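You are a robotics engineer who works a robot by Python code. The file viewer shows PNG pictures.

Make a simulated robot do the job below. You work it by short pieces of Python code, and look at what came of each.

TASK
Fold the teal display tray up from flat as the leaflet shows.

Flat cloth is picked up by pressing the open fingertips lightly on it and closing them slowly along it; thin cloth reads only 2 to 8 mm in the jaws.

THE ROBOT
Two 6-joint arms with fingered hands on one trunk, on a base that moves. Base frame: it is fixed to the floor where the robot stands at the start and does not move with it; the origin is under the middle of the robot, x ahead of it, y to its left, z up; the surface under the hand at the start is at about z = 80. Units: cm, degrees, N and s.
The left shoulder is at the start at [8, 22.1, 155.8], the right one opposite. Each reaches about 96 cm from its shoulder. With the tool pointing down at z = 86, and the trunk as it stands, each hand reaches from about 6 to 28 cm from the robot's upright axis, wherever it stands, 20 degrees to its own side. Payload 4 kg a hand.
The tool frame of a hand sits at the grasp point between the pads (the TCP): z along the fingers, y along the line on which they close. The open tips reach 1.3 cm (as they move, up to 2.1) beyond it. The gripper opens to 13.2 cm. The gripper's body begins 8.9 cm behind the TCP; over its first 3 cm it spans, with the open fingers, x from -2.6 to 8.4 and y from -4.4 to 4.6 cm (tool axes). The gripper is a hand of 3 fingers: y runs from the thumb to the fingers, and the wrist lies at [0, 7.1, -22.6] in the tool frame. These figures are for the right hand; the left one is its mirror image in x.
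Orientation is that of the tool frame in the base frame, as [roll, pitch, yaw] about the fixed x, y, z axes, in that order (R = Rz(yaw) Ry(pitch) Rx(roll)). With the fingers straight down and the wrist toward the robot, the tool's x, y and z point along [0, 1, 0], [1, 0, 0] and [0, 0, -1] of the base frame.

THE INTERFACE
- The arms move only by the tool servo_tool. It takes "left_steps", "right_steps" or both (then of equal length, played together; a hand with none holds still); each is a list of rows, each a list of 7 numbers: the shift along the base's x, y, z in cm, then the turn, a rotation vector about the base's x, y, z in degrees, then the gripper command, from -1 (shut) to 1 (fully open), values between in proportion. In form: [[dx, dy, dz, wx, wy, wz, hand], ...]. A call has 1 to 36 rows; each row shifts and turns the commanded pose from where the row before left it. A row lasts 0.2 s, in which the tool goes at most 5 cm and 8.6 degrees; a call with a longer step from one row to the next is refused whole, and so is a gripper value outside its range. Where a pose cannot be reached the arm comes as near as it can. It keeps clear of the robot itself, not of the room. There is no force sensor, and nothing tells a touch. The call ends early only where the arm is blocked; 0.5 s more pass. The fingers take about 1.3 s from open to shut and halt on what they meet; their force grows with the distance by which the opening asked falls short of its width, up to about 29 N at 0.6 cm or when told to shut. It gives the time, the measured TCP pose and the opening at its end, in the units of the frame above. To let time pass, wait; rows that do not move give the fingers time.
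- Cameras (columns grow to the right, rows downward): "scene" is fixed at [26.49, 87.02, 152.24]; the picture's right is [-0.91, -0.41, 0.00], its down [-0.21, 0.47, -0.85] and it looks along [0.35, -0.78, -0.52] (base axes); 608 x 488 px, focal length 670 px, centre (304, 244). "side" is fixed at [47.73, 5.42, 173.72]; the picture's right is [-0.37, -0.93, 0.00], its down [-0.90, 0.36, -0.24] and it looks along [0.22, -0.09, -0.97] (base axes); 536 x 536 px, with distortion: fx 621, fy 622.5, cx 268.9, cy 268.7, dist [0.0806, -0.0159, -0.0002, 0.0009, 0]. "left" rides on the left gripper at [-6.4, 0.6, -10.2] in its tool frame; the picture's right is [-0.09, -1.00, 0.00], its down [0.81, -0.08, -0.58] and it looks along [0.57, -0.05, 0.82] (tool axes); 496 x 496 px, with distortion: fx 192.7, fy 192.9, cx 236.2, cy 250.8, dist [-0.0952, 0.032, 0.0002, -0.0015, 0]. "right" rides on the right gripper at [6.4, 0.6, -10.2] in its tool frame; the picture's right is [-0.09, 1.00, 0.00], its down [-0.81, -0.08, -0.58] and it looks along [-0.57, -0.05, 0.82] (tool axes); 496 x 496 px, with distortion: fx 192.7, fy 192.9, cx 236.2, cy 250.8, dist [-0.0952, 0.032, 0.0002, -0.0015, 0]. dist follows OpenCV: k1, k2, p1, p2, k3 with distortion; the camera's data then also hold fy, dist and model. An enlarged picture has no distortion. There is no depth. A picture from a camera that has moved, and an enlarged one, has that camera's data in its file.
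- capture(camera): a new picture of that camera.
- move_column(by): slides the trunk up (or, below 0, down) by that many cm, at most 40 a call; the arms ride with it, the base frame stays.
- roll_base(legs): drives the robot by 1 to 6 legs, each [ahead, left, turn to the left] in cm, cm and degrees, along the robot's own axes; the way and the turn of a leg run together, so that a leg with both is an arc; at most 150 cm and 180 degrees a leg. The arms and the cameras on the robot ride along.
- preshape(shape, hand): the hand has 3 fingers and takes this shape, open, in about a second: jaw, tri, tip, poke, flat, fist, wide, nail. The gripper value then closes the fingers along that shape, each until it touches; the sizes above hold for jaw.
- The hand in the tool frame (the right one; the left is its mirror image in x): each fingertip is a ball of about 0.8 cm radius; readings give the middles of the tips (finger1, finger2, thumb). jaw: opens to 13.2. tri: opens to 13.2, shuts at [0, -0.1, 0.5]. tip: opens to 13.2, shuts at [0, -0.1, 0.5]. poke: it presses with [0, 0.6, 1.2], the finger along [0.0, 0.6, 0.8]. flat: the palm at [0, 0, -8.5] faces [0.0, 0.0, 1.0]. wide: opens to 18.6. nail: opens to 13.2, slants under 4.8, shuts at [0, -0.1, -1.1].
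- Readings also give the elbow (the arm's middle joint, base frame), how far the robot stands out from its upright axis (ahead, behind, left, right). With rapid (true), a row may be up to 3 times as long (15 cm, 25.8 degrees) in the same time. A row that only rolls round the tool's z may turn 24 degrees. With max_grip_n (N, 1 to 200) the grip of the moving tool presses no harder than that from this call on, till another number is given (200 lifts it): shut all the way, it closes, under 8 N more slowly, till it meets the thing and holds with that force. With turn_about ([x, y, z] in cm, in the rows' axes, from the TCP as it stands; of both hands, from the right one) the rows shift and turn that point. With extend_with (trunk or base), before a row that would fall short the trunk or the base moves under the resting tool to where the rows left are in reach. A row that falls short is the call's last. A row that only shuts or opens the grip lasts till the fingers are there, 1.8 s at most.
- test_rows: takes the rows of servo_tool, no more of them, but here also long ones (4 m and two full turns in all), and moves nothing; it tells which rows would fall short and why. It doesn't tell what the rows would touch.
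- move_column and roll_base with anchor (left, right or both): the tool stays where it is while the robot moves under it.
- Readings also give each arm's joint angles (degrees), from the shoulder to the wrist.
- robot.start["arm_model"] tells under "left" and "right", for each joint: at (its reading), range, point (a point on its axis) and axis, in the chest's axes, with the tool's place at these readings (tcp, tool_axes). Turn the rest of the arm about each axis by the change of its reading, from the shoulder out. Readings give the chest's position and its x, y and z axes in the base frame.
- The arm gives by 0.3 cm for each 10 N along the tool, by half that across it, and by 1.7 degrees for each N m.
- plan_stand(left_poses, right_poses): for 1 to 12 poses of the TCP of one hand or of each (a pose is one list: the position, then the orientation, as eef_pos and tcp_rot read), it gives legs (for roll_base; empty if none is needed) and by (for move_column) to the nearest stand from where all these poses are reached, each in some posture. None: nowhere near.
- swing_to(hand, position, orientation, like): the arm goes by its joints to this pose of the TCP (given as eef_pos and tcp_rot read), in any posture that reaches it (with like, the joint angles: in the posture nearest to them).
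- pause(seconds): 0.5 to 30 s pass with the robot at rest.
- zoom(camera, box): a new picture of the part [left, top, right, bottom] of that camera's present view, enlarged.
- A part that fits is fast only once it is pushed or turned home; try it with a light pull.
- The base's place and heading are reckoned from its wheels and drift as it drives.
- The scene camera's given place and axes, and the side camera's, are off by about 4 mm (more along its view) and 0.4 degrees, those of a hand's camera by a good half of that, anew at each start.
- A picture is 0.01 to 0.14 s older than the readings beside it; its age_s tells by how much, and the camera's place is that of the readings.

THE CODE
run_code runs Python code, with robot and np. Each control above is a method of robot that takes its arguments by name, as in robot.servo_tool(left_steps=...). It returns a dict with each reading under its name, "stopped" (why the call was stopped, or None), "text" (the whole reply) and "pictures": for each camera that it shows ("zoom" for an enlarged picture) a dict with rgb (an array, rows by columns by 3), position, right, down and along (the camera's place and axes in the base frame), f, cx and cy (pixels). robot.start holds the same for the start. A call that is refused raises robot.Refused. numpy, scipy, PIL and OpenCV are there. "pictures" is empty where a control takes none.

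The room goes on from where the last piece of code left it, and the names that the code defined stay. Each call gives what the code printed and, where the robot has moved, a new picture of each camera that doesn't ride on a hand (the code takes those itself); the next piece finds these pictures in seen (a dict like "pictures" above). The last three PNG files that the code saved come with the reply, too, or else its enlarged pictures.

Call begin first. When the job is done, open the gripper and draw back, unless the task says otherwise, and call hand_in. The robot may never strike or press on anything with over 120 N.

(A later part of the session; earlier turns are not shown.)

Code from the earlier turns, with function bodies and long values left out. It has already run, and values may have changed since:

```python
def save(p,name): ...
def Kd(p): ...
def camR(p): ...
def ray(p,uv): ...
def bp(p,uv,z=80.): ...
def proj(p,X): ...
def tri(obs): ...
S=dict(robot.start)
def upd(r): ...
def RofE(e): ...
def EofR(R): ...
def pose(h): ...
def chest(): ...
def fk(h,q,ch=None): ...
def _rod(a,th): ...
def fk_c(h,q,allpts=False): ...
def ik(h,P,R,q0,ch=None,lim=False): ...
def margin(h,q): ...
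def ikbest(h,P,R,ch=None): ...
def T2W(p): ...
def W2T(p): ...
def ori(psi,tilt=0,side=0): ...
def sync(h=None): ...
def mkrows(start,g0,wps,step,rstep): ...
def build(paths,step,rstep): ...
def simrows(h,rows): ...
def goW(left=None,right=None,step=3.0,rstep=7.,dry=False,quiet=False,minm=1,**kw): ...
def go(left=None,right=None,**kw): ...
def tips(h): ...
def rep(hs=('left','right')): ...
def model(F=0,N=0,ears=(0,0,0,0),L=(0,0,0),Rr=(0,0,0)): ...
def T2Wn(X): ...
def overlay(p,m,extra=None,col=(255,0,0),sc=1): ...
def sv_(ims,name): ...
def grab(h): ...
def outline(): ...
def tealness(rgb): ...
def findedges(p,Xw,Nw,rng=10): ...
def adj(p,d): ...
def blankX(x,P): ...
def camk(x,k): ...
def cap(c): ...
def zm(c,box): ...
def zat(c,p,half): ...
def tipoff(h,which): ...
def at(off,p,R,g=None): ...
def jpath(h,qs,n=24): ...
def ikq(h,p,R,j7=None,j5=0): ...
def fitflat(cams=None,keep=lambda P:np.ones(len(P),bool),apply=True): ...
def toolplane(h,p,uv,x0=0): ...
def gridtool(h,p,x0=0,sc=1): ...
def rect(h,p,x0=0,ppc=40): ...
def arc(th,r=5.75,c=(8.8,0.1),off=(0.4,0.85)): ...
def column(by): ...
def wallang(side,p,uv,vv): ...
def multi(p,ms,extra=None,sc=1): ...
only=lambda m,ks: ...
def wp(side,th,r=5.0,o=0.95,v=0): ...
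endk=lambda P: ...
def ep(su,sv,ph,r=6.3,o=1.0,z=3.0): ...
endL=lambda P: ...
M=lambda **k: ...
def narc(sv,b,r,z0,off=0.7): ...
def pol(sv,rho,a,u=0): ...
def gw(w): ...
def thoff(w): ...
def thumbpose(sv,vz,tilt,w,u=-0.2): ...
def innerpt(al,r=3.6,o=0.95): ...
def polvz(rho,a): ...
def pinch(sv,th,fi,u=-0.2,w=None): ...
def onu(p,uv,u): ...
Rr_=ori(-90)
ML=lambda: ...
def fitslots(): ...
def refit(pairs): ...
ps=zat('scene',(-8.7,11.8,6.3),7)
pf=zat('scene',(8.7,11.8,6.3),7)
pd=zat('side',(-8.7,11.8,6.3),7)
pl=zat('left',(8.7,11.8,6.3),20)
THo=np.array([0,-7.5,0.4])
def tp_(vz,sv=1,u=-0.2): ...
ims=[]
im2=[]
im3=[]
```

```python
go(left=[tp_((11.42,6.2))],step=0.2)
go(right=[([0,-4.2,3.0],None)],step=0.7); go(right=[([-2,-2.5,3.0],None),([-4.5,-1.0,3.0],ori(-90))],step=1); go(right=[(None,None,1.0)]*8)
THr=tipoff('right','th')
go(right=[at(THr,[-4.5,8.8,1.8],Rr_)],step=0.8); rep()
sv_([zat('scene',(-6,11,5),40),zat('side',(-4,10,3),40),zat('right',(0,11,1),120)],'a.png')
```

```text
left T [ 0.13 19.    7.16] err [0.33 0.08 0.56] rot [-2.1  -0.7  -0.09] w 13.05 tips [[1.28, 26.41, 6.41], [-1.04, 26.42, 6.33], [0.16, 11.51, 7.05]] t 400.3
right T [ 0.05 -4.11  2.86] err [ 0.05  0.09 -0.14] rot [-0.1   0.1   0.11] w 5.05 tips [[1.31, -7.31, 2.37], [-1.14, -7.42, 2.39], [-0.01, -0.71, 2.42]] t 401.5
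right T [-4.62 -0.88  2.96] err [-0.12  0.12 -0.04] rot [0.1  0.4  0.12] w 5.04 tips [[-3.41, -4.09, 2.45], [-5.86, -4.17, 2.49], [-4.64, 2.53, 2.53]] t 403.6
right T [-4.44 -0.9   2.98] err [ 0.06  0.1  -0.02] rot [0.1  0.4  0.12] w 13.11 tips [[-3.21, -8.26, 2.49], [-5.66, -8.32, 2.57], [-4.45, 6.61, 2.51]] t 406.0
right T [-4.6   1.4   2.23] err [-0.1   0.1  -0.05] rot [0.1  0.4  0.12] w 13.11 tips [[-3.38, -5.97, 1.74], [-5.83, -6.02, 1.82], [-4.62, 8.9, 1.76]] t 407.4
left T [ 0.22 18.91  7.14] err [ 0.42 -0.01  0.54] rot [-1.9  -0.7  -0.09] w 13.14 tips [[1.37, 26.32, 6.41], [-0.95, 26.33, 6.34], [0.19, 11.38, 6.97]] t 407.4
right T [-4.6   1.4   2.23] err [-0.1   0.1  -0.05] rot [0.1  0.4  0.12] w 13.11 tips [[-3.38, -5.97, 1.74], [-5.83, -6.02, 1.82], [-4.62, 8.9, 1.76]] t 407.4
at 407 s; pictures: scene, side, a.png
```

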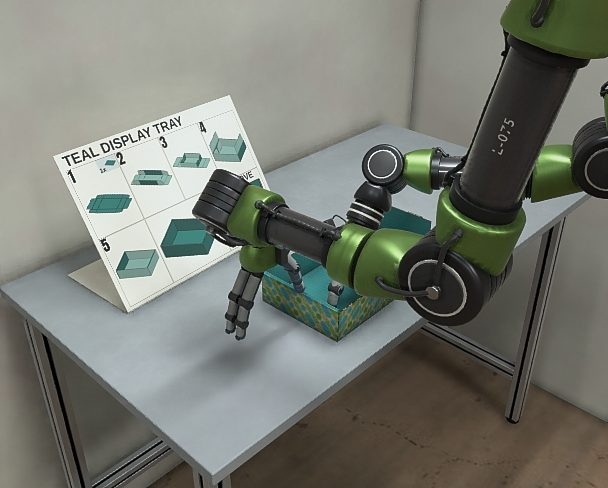

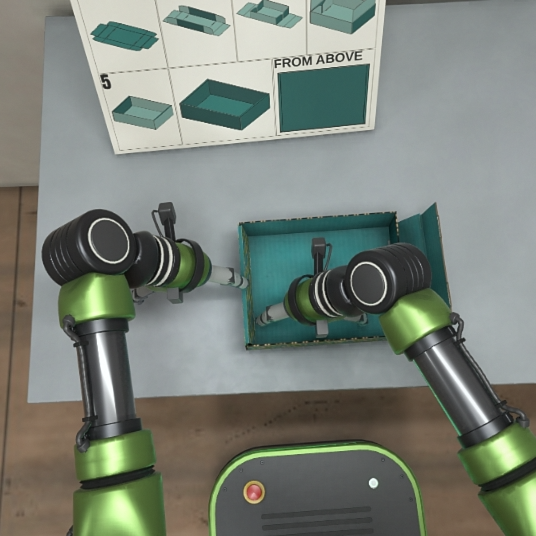

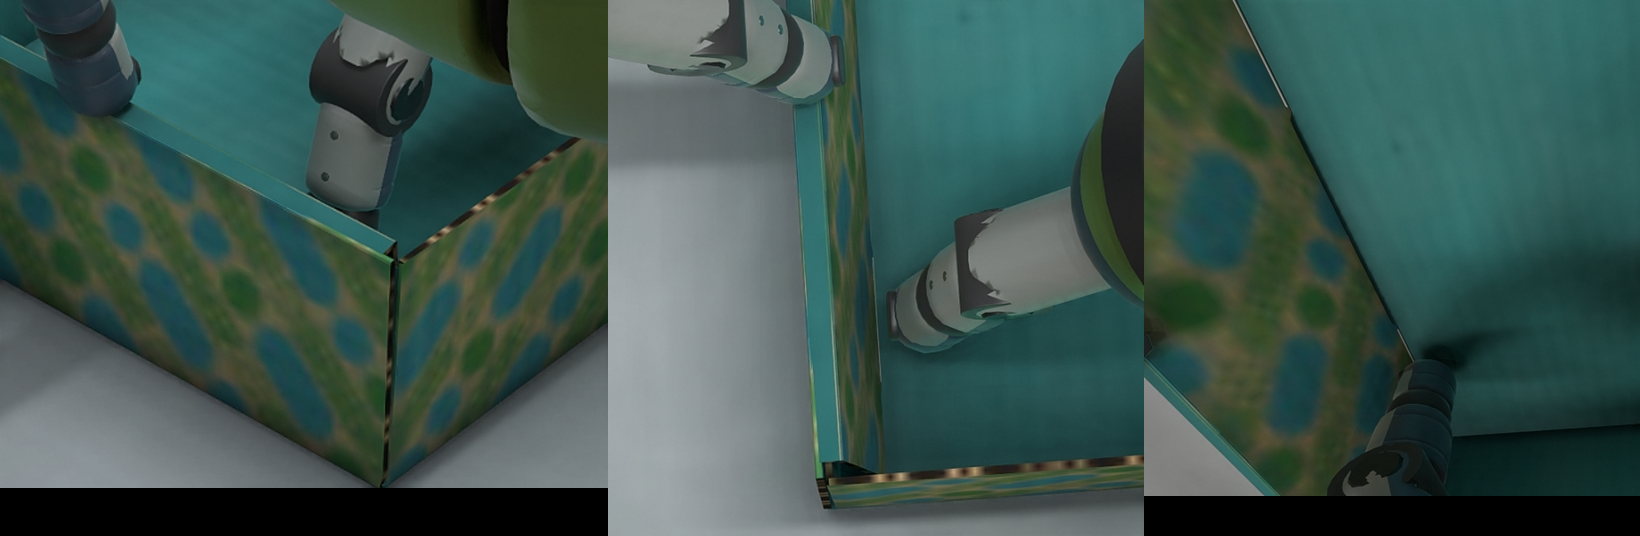

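```python
ims=[];im2=[];im3=[]
for v in (9.4,9.7,9.95):
    go(right=[at(THr,[-4.5,v,1.8],Rr_)],step=0.15)
    ims.append(zat('scene',(-8.7,11.6,6.3),19)); im2.append(zat('right',(3,11,0.3),60)); im3.append(zat('side',(5,11,3),26))
rep()
sv_([i['rgb'][80:400,150:450] for i in ims],'a.png'); sv_(im2,'b.png'); sv_(im3,'c.png')
```

```text
right T [-4.58  1.93  2.12] err [-0.08  0.03 -0.16] rot [0.1  0.4  0.12] w 13.11 tips [[-3.36, -5.44, 1.63], [-5.81, -5.49, 1.71], [-4.6, 9.43, 1.65]] t 408.6
right T [-4.4   2.22  2.25] err [ 0.1   0.02 -0.03] rot [0.2  0.4  0.12] w 13.16 tips [[-3.18, -5.15, 1.74], [-5.63, -5.2, 1.83], [-4.39, 9.54, 1.7]] t 409.6
right T [-4.48  2.27  2.21] err [ 0.02 -0.18 -0.07] rot [0.2  0.4  0.12] w 13.1 tips [[-3.26, -5.1, 1.7], [-5.71, -5.15, 1.79], [-4.47, 9.59, 1.66]] t 410.6
left T [ 0.28 18.82  7.15] err [ 0.48 -0.1   0.55] rot [-1.8  -0.9  -0.09] w 13.13 tips [[1.43, 26.23, 6.44], [-0.89, 26.24, 6.35], [0.27, 11.35, 6.99]] t 410.6
right T [-4.48  2.27  2.21] err [ 0.02 -0.18 -0.07] rot [0.2  0.4  0.12] w 13.1 tips [[-3.26, -5.1, 1.7], [-5.71, -5.15, 1.79], [-4.47, 9.59, 1.66]] t 410.6
at 411 s; pictures: scene, side, a.png, b.png, c.png
```

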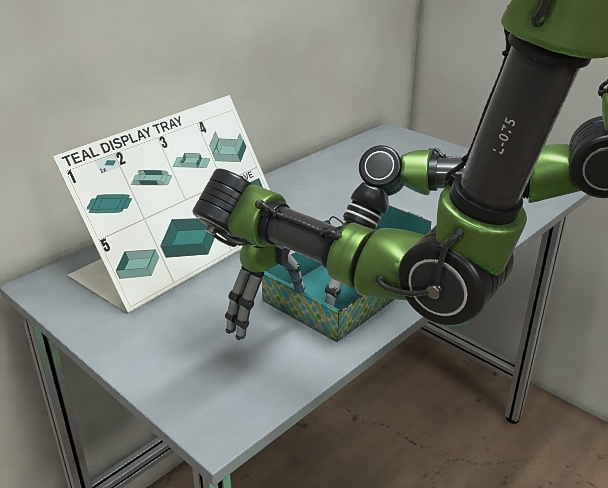

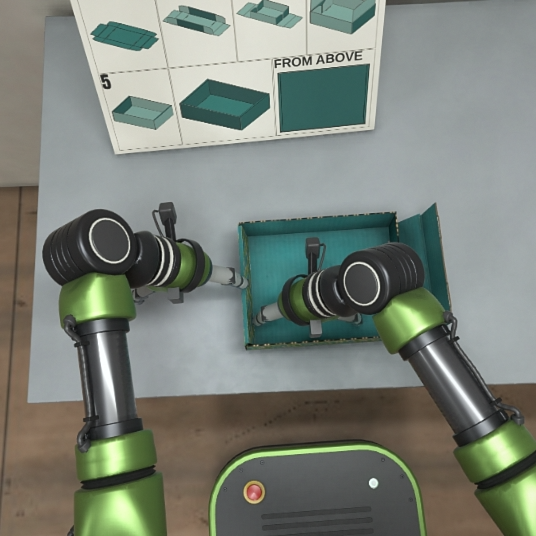

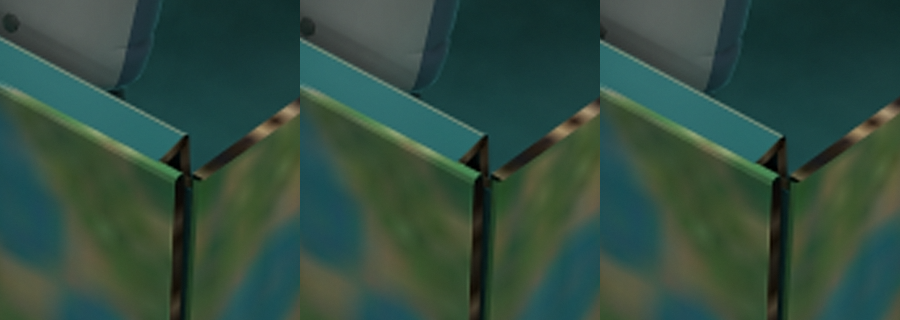

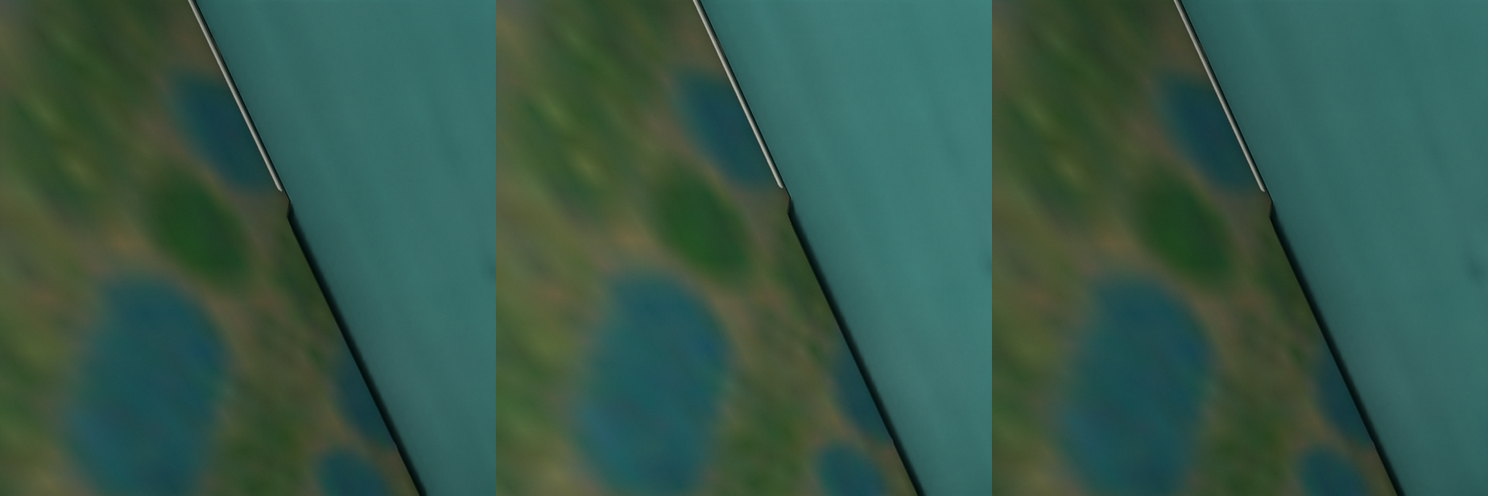

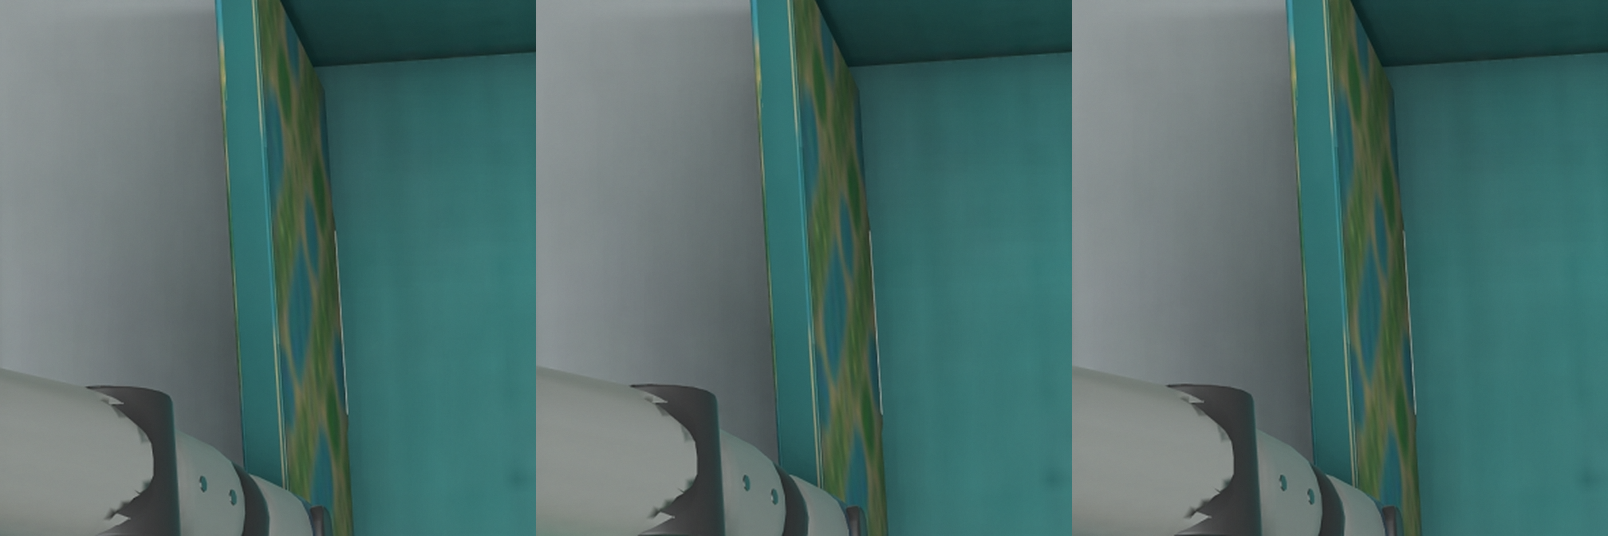

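```python
ims=[];im2=[];im3=[]
for z,v in ((6.45,9.95),(6.65,10.05),(6.65,10.3)):
    go(left=[tp_((11.4,z))],right=[at(THr,[-4.5,v,1.8],Rr_)],step=0.15)
    ims.append(zat('scene',(-8.7,11.6,6.3),19)); im2.append(zat('right',(3,11,0.3),60)); im3.append(zat('side',(5,11,3),26))
sv_([i['rgb'][80:400,150:450] for i in ims],'a.png'); sv_(im2,'b.png'); sv_(im3,'c.png')
```

```text
left T [ 0.36 18.98  7.33] err [0.56 0.08 0.48] rot [-1.6  -0.6  -0.09] w 13.18 tips [[1.51, 26.39, 6.64], [-0.81, 26.4, 6.57], [0.35, 11.53, 6.96]] t 411.6
right T [-4.49  2.14  2.12] err [ 0.01 -0.31 -0.16] rot [-0.1   0.6  -0.08] w 13.18 tips [[-3.3, -5.23, 1.65], [-5.75, -5.28, 1.74], [-4.51, 9.62, 1.74]] t 411.6
left T [ 0.34 18.93  7.37] err [0.54 0.03 0.32] rot [-1.5  -0.7   0.01] w 13.18 tips [[1.47, 26.35, 6.7], [-0.85, 26.35, 6.62], [0.33, 11.48, 6.99]] t 412.2
right T [-4.52  2.43  2.14] err [-0.02 -0.12 -0.14] rot [-0.2   0.6  -0.08] w 13.08 tips [[-3.33, -4.94, 1.68], [-5.78, -4.99, 1.78], [-4.52, 10.05, 1.77]] t 412.2
left T [ 0.17 18.96  7.49] err [0.37 0.06 0.44] rot [-1.1  -0.7   0.02] w 13.18 tips [[1.3, 26.38, 6.87], [-1.01, 26.39, 6.79], [0.17, 11.51, 7.06]] t 413.1
right T [-4.44  2.61  2.  ] err [ 0.06 -0.19 -0.28] rot [ 0.    0.5  -0.18] w 13.19 tips [[-3.26, -4.77, 1.52], [-5.71, -4.81, 1.61], [-4.49, 10.07, 1.5]] t 413.1
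at 413 s; pictures: scene, side, a.png, b.png, c.png
```

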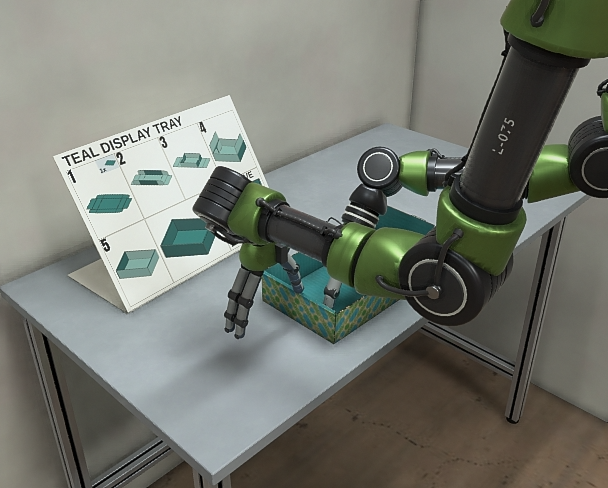

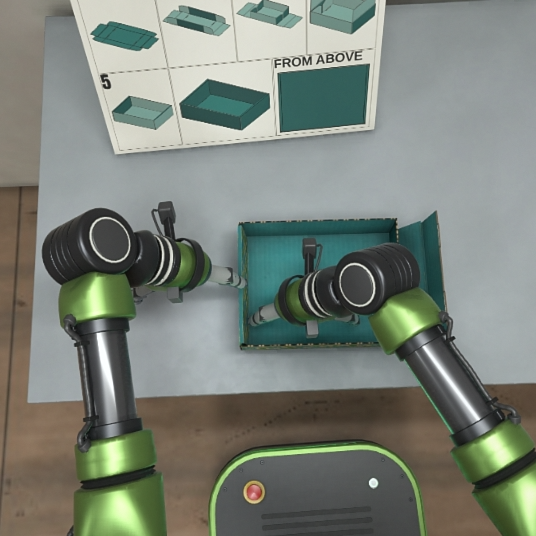

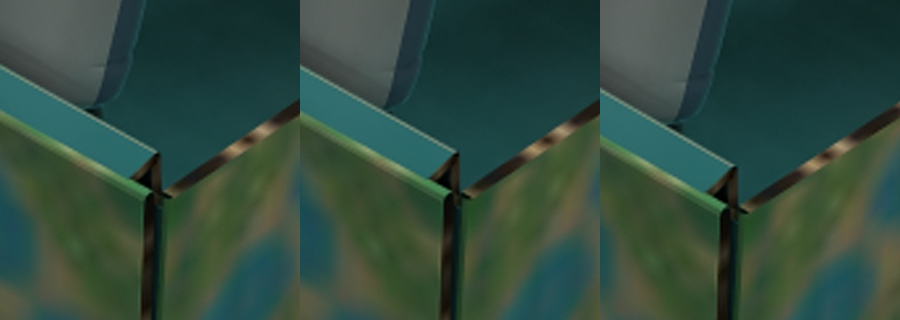

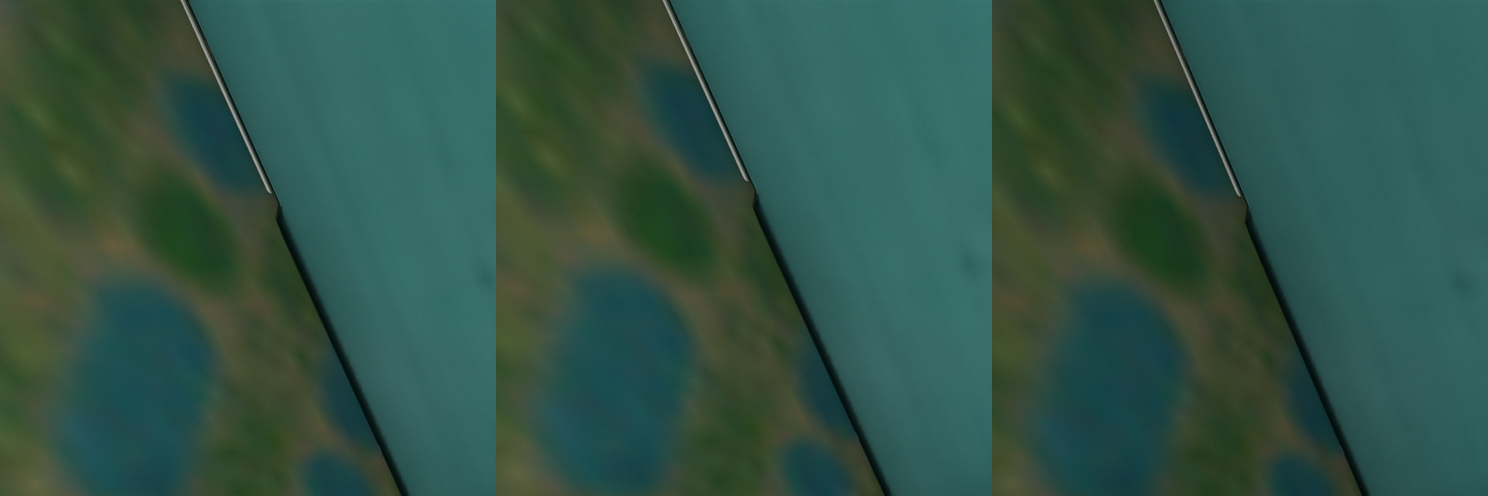

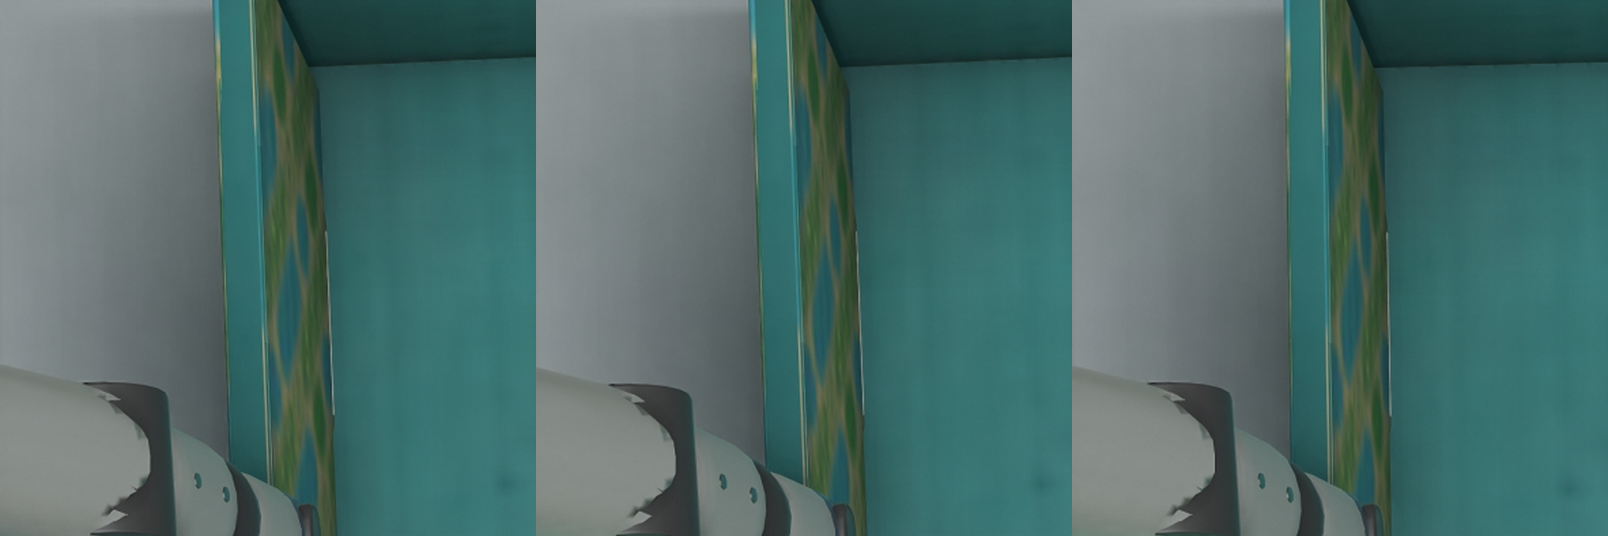

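```python
go(right=[at(THr,[-4.5,4,2.2],Rr_)],step=0.8)
go(left=[tp_((11.6,7.2)),tp_((12.2,7.7)),tp_((13,9.5)),tp_((17,10))],step=0.4)
go(right=[at(THr,[-2,3,8],Rr_),([0,-24,16],ori(-100))],step=2.5)
pA=zat('side',(0,7,3),75); pB=zat('side',(0,-9,3),75); ps=zat('scene',(-8.7,11.8,6.3),19)
sv_([pA,pB,ps],'a.png')
```

```text
right T [-4.48 -3.45  2.59] err [ 0.02  0.05 -0.09] rot [-0.    0.5   0.02] w 13.14 tips [[-3.27, -10.82, 2.11], [-5.72, -10.87, 2.2], [-4.44, 4.11, 2.22]] t 415.3
left T [-0.03 24.52 10.38] err [ 0.17  0.02 -0.02] rot [ 0.2  -0.4  -0.08] w 13.19 tips [[1.11, 31.95, 9.92], [-1.21, 31.96, 9.85], [-0.0, 17.03, 9.95]] t 420.5
right T [ -0.1  -23.84  15.76] err [-0.1   0.16 -0.24] rot [0.05 0.3  0.12] w 13.13 tips [[-0.17, -31.31, 15.28], [-2.52, -30.86, 15.2], [1.25, -16.4, 15.39]] t 424.2
at 424 s; pictures: scene, side, a.png
```

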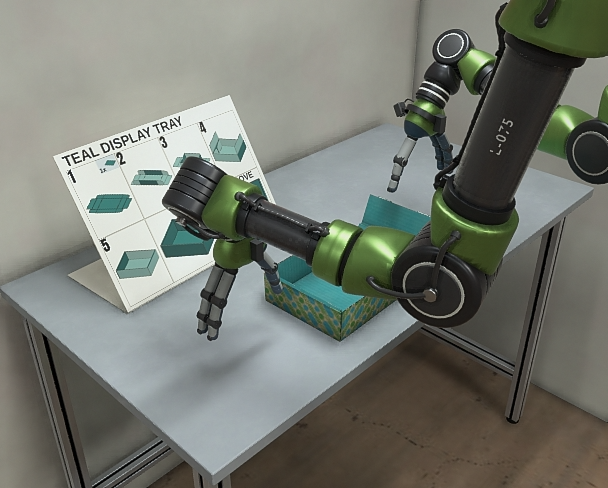

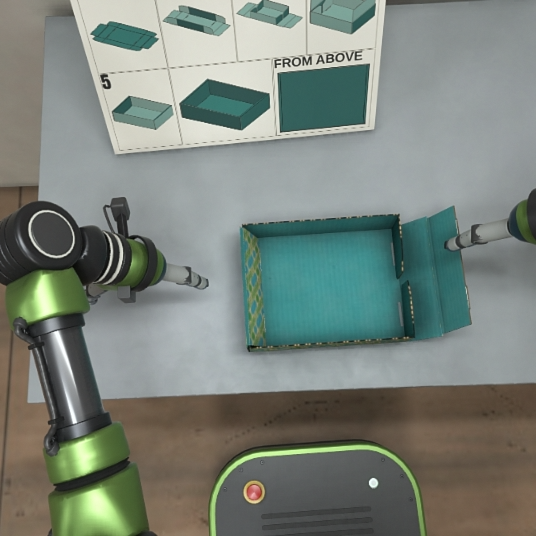

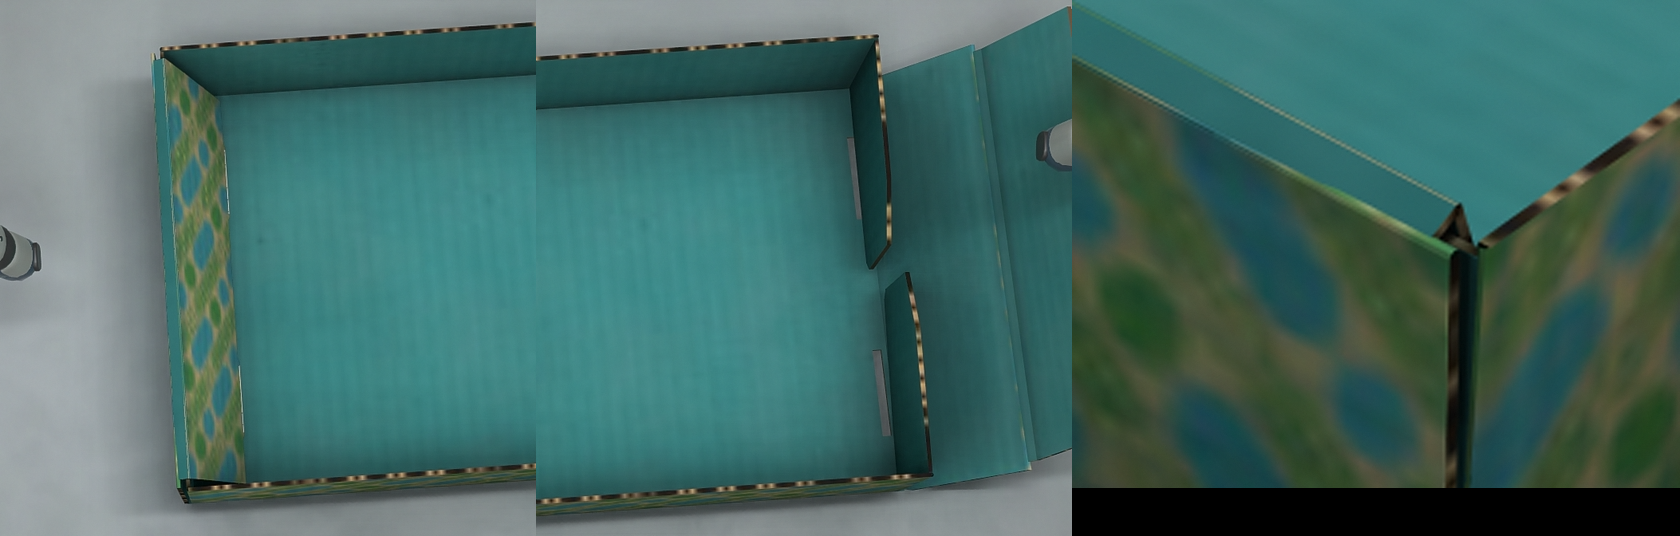

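```python
refit([(pB,(311,139),(6.57,-11.23,0.12)),(pB,(321,219),(2.86,-11.23,0.12)),(pB,(337,351),(-2.86,-11.23,0.12)),(pB,(347,436),(-6.57,-11.23,0.12)),(pA,(185,503),(-9.0,11.9,0.1))])
pC=zat('side',(0,-15,4),85); pr=cap('right')
sv_([overlay(pC,M(L=(89,55,105),Rr=(45,10,10))),pC,overlay(pr,M(L=(89,55,105),Rr=(45,10,10)),sc=1.5)],'a.png')
```

```text
refit [-0.17 -0.77 -0.46] res [ 0.85 -0.92  0.36  1.28 -0.62 -1.01 -0.65  0.13  0.09  0.5 ]
at 424 s; pictures: a.png
```

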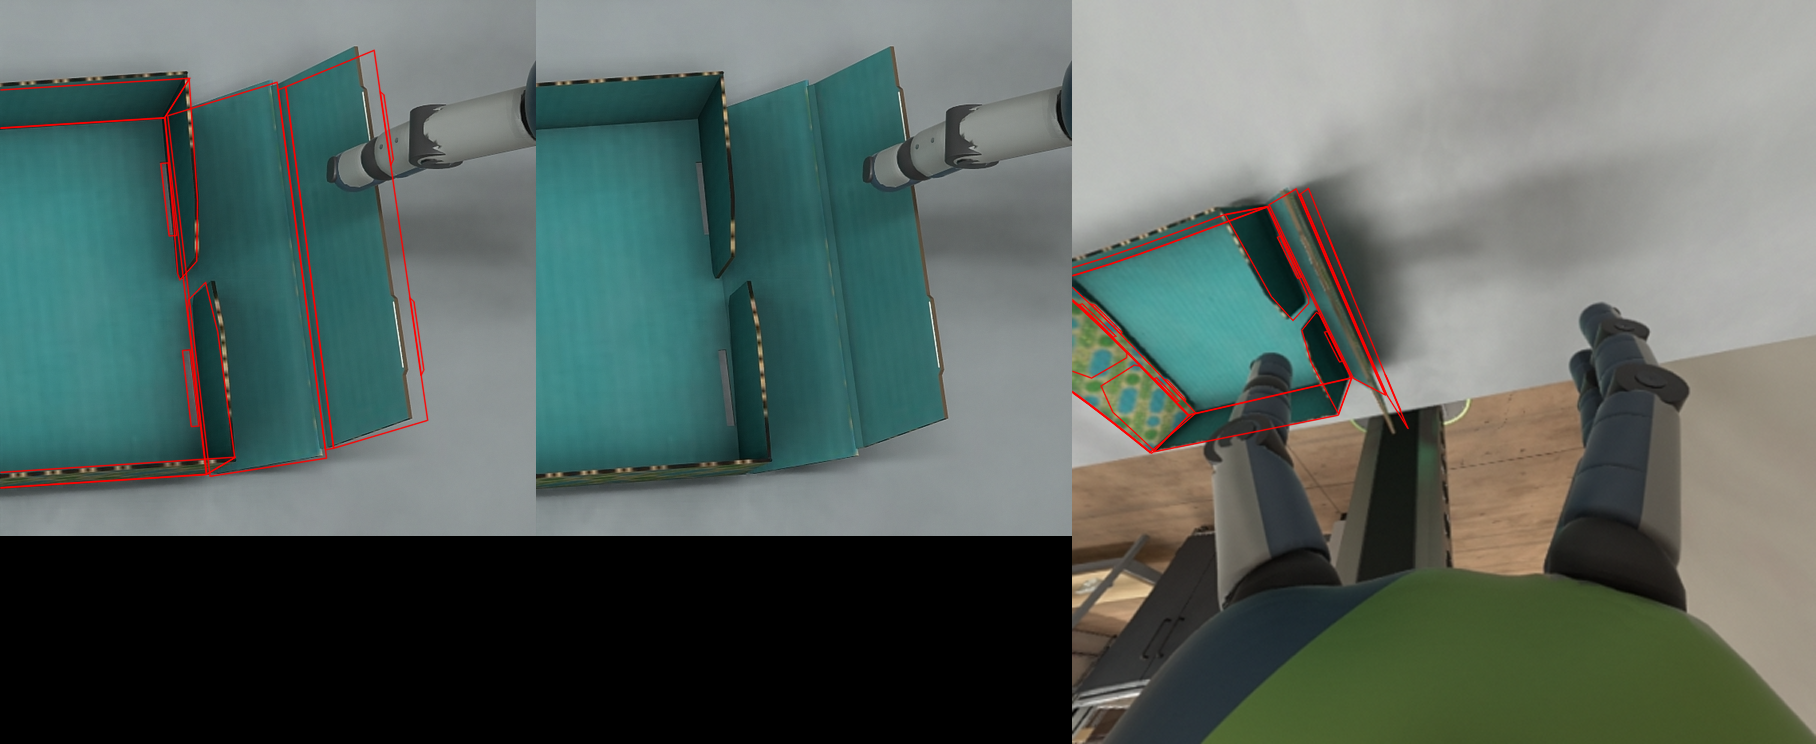

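```python
go(right=[([0,-1,16],ori(-90)),at(THr,[-0.1,6.5,2.5],Rr_),at(THr,[-0.1,7.8,1.8],Rr_)],step=2)
go(left=[tp_((12.6,9)),tp_((12.3,7.6))],step=1); go(left=[tp_((12.0,7.25)),tp_((11.75,7.1))],step=0.2)
ims=[];im2=[];im3=[]
for v in (9.2,9.8,10.2,10.5):
    go(right=[at(THr,[-0.1,v,1.8],Rr_)],step=0.2)
    ims.append(zat('scene',(-8.7,11.6,6.3),19)); im2.append(zat('right',(4.5,11,0.3),60)); im3.append(zat('side',(-6,11.3,3),24))
sv_([i['rgb'][80:400,150:450] for i in ims],'a.png'); sv_(im2,'b.png'); sv_([i['rgb'][:,80:480] for i in im3],'c.png')
```

```text
right T [-0.15  0.49  2.22] err [-0.05  0.19 -0.06] rot [-0.3   0.3  -0.02] w 13.13 tips [[1.05, -6.88, 1.78], [-1.34, -6.84, 1.7], [-0.1, 8.05, 1.81]] t 428.7
left T [-0.09 19.82  7.85] err [ 0.11  0.02 -0.15] rot [ 0.4  -0.2  -0.22] w 13.19 tips [[1.07, 27.25, 7.41], [-1.25, 27.27, 7.35], [-0.07, 12.33, 7.39]] t 430.7
left T [-0.04 19.18  7.52] err [ 0.16 -0.07  0.02] rot [-0.2  -0.3  -0.02] w 13.18 tips [[1.1, 26.61, 7.01], [-1.22, 26.62, 6.94], [-0.06, 11.65, 7.13]] t 432.1
right T [-0.02  1.82  2.16] err [ 0.08  0.12 -0.12] rot [-0.2   0.3  -0.02] w 13.13 tips [[1.19, -5.55, 1.71], [-1.2, -5.51, 1.63], [0.01, 9.32, 1.8]] t 434.5
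right T [-0.11  2.37  2.22] err [-0.01  0.07 -0.06] rot [-0.3   0.3  -0.02] w 13.13 tips [[1.09, -5.0, 1.78], [-1.3, -4.96, 1.7], [-0.08, 9.87, 1.85]] t 435.5
right T [-0.16  2.67  2.19] err [-0.06 -0.03 -0.09] rot [-0.1   0.3  -0.02] w 13.15 tips [[1.05, -4.7, 1.72], [-1.34, -4.66, 1.65], [-0.18, 10.05, 1.71]] t 436.3
right T [-0.13  2.86  2.21] err [-0.03 -0.14 -0.07] rot [-0.4   0.3  -0.12] w 13.17 tips [[1.06, -4.52, 1.78], [-1.33, -4.48, 1.7], [-0.14, 10.23, 1.7]] t 437.3
at 437 s; pictures: scene, side, a.png, b.png, c.png
```

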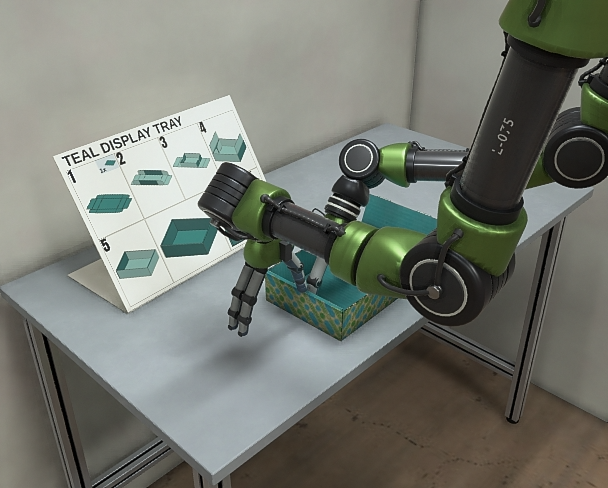

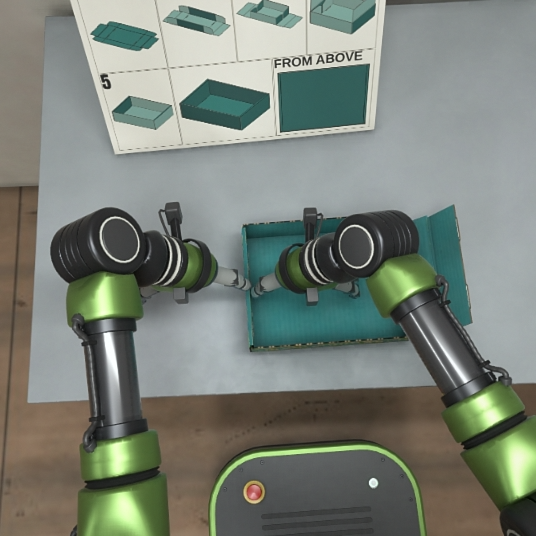

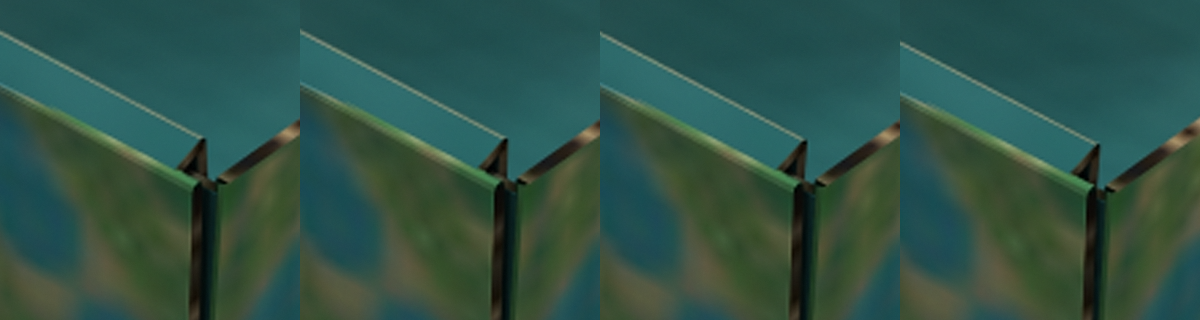

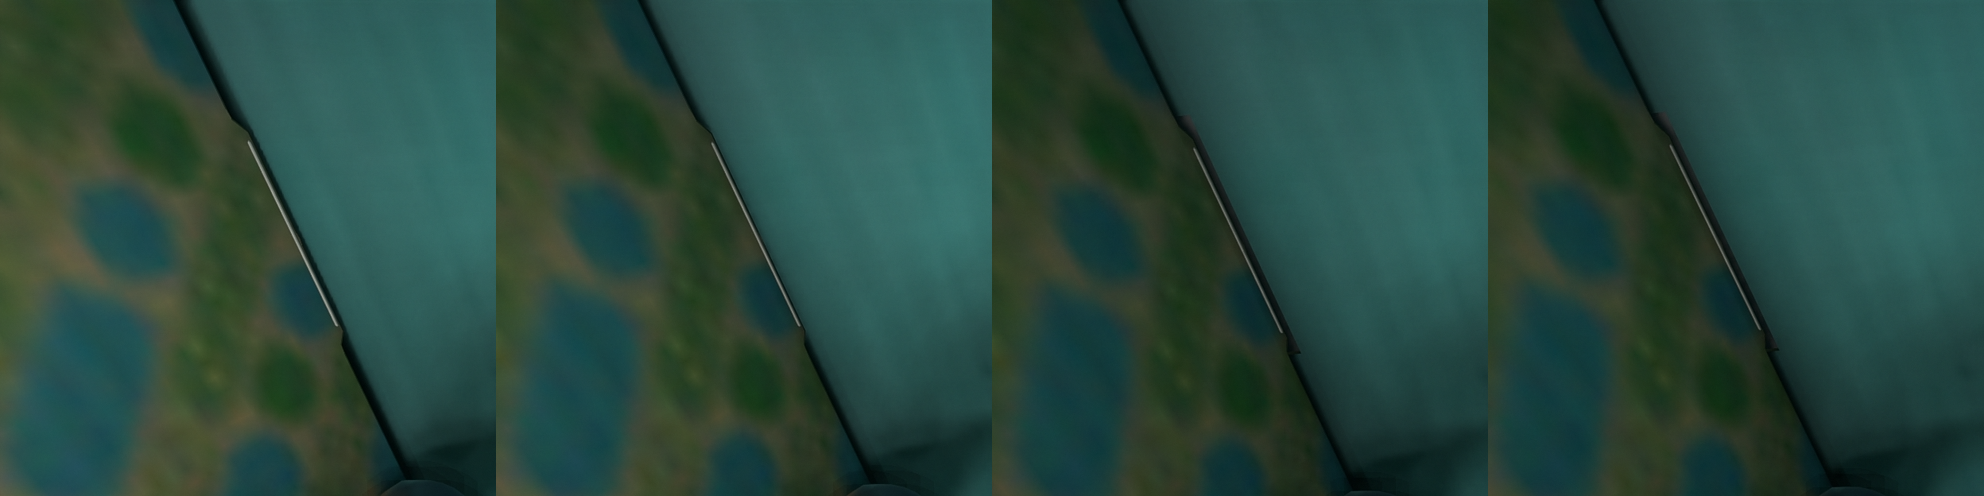

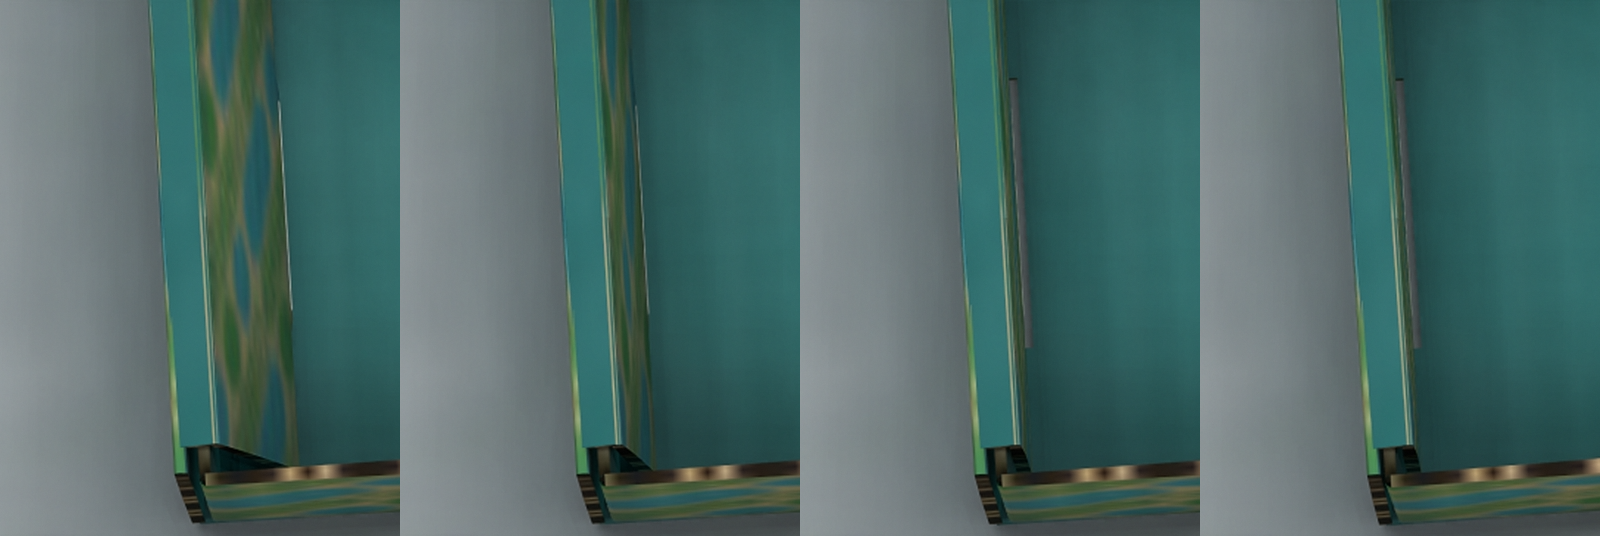

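```python
go(right=[at(THr,[-0.1,10.35,1.8],Rr_)],step=0.2)
ims=[];im2=[];im3=[]
for vz in [(11.7,6.8),(11.6,6.45),(11.55,6.1),(11.5,5.75)]:
    go(left=[tp_(vz)],step=0.15)
    ims.append(zat('scene',(-8.7,11.6,6.3),19)); im2.append(zat('right',(4.5,11,0.3),60)); im3.append(zat('side',(-6,11.3,3),24))
sv_([i['rgb'][80:400,150:450] for i in ims],'a.png'); sv_(im2,'b.png'); sv_([i['rgb'][:,80:480] for i in im3],'c.png')
```

```text
right T [-0.2  2.9  2.2] err [-0.1   0.05 -0.08] rot [-0.4   0.3  -0.02] w 13.17 tips [[1.01, -4.48, 1.77], [-1.38, -4.44, 1.69], [-0.19, 10.39, 1.71]] t 437.9
left T [-0.06 19.19  7.52] err [ 0.14 -0.01  0.32] rot [-0.6  -0.4  -0.22] w 13.17 tips [[1.1, 26.61, 6.96], [-1.22, 26.62, 6.89], [-0.07, 11.62, 7.25]] t 438.8
left T [ 0.01 19.18  7.19] err [0.21 0.08 0.34] rot [-1.2  -0.3  -0.12] w 13.05 tips [[1.15, 26.59, 6.55], [-1.17, 26.61, 6.48], [0.04, 11.68, 7.02]] t 440.0
left T [-0.06 19.2   7.18] err [0.14 0.15 0.68] rot [-2.   -0.6  -0.13] w 13.21 tips [[1.09, 26.6, 6.44], [-1.23, 26.61, 6.36], [-0.11, 11.53, 7.1]] t 441.1
left T [-0.06 19.2   6.96] err [0.14 0.2  0.81] rot [-2.5  -0.7  -0.23] w 13.1 tips [[1.1, 26.59, 6.16], [-1.22, 26.61, 6.08], [-0.13, 11.65, 6.91]] t 442.2
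at 442 s; pictures: scene, side, a.png, b.png, c.png
```

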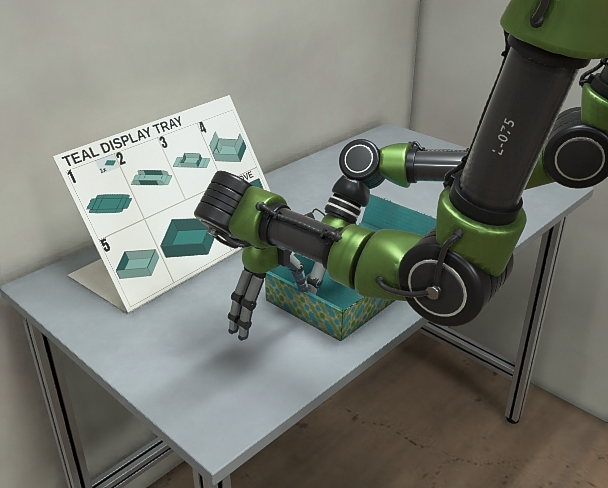

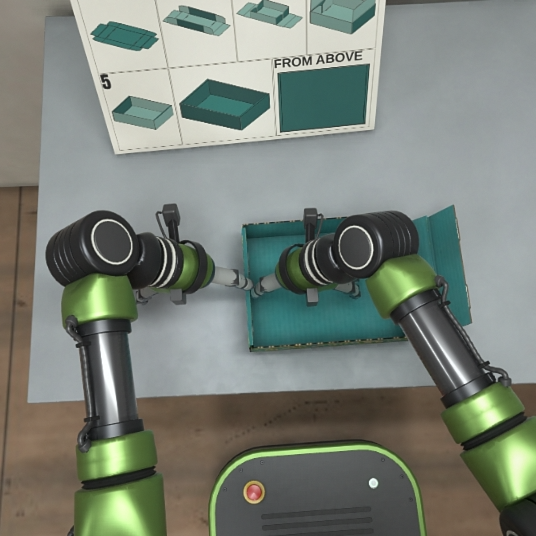

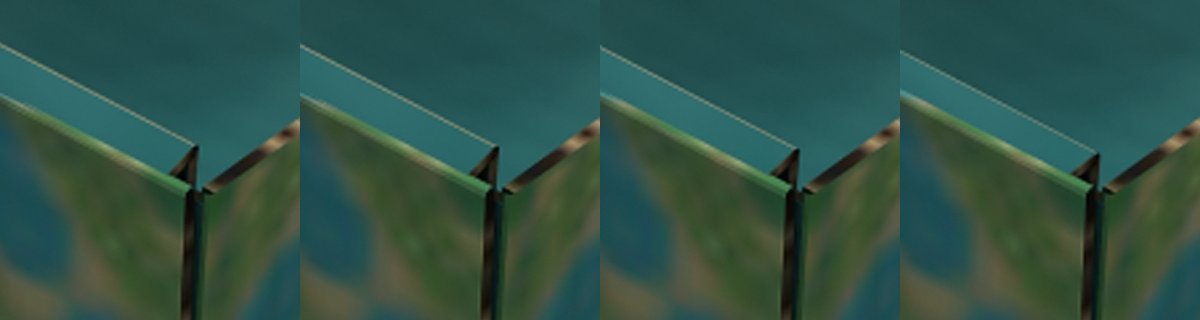

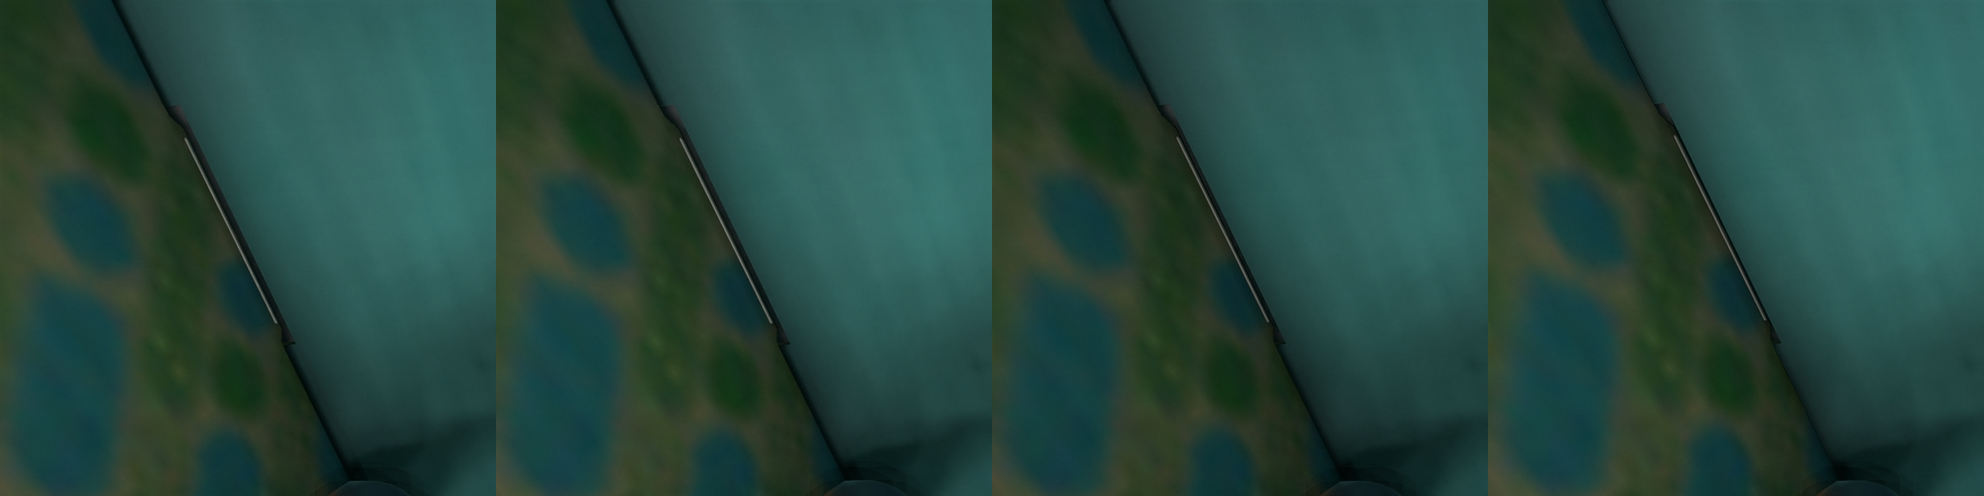

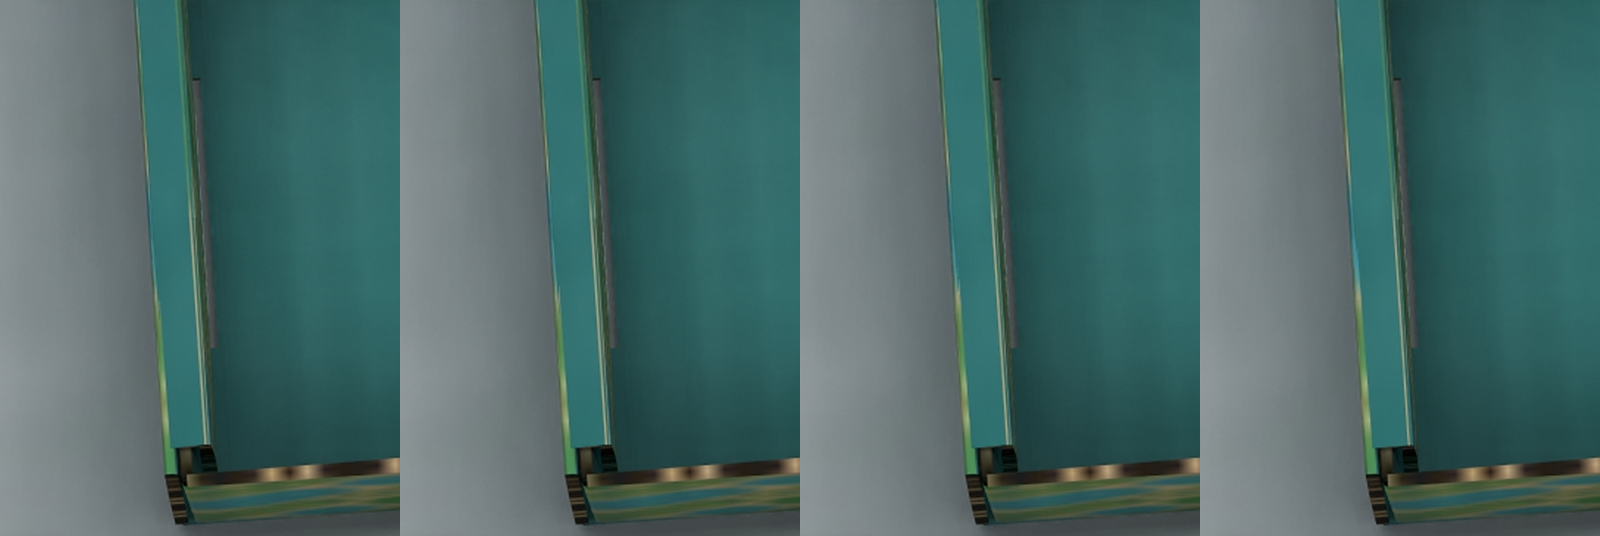

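```python
ims=[];im2=[];im3=[]
for vz in [(11.4,5.55),(11.3,5.3),(11.25,5.1)]:
    go(left=[tp_(vz)],step=0.15)
    ims.append(zat('scene',(-8.7,11.6,6.3),19)); im2.append(zat('right',(3,11.3,0.2),22)); im3.append(zat('side',(-6,11.3,3),24))
sv_([i['rgb'][80:400,150:450] for i in ims],'a.png'); sv_(im2,'b.png'); sv_([i['rgb'][:,80:480] for i in im3],'c.png')
```

```text
left T [ 0.07 19.06  6.9 ] err [0.27 0.16 0.95] rot [-3.1  -0.79 -0.34] w 13.2 tips [[1.26, 26.45, 6.02], [-1.06, 26.47, 5.94], [-0.03, 11.52, 6.92]] t 443.1
left T [-0.06 18.69  5.53] err [ 0.14 -0.11 -0.17] rot [-0.4  -0.1  -0.22] w 13.19 tips [[1.1, 26.11, 4.99], [-1.22, 26.13, 4.93], [-0.04, 11.67, 4.97]] t 444.1
left T [-0.04 18.92  5.38] err [ 0.16  0.17 -0.12] rot [ 0.3  -0.4  -0.32] w 13.2 tips [[1.14, 26.35, 4.93], [-1.18, 26.37, 4.87], [-0.07, 11.5, 4.86]] t 445.1
at 445 s; pictures: scene, side, a.png, b.png, c.png
```

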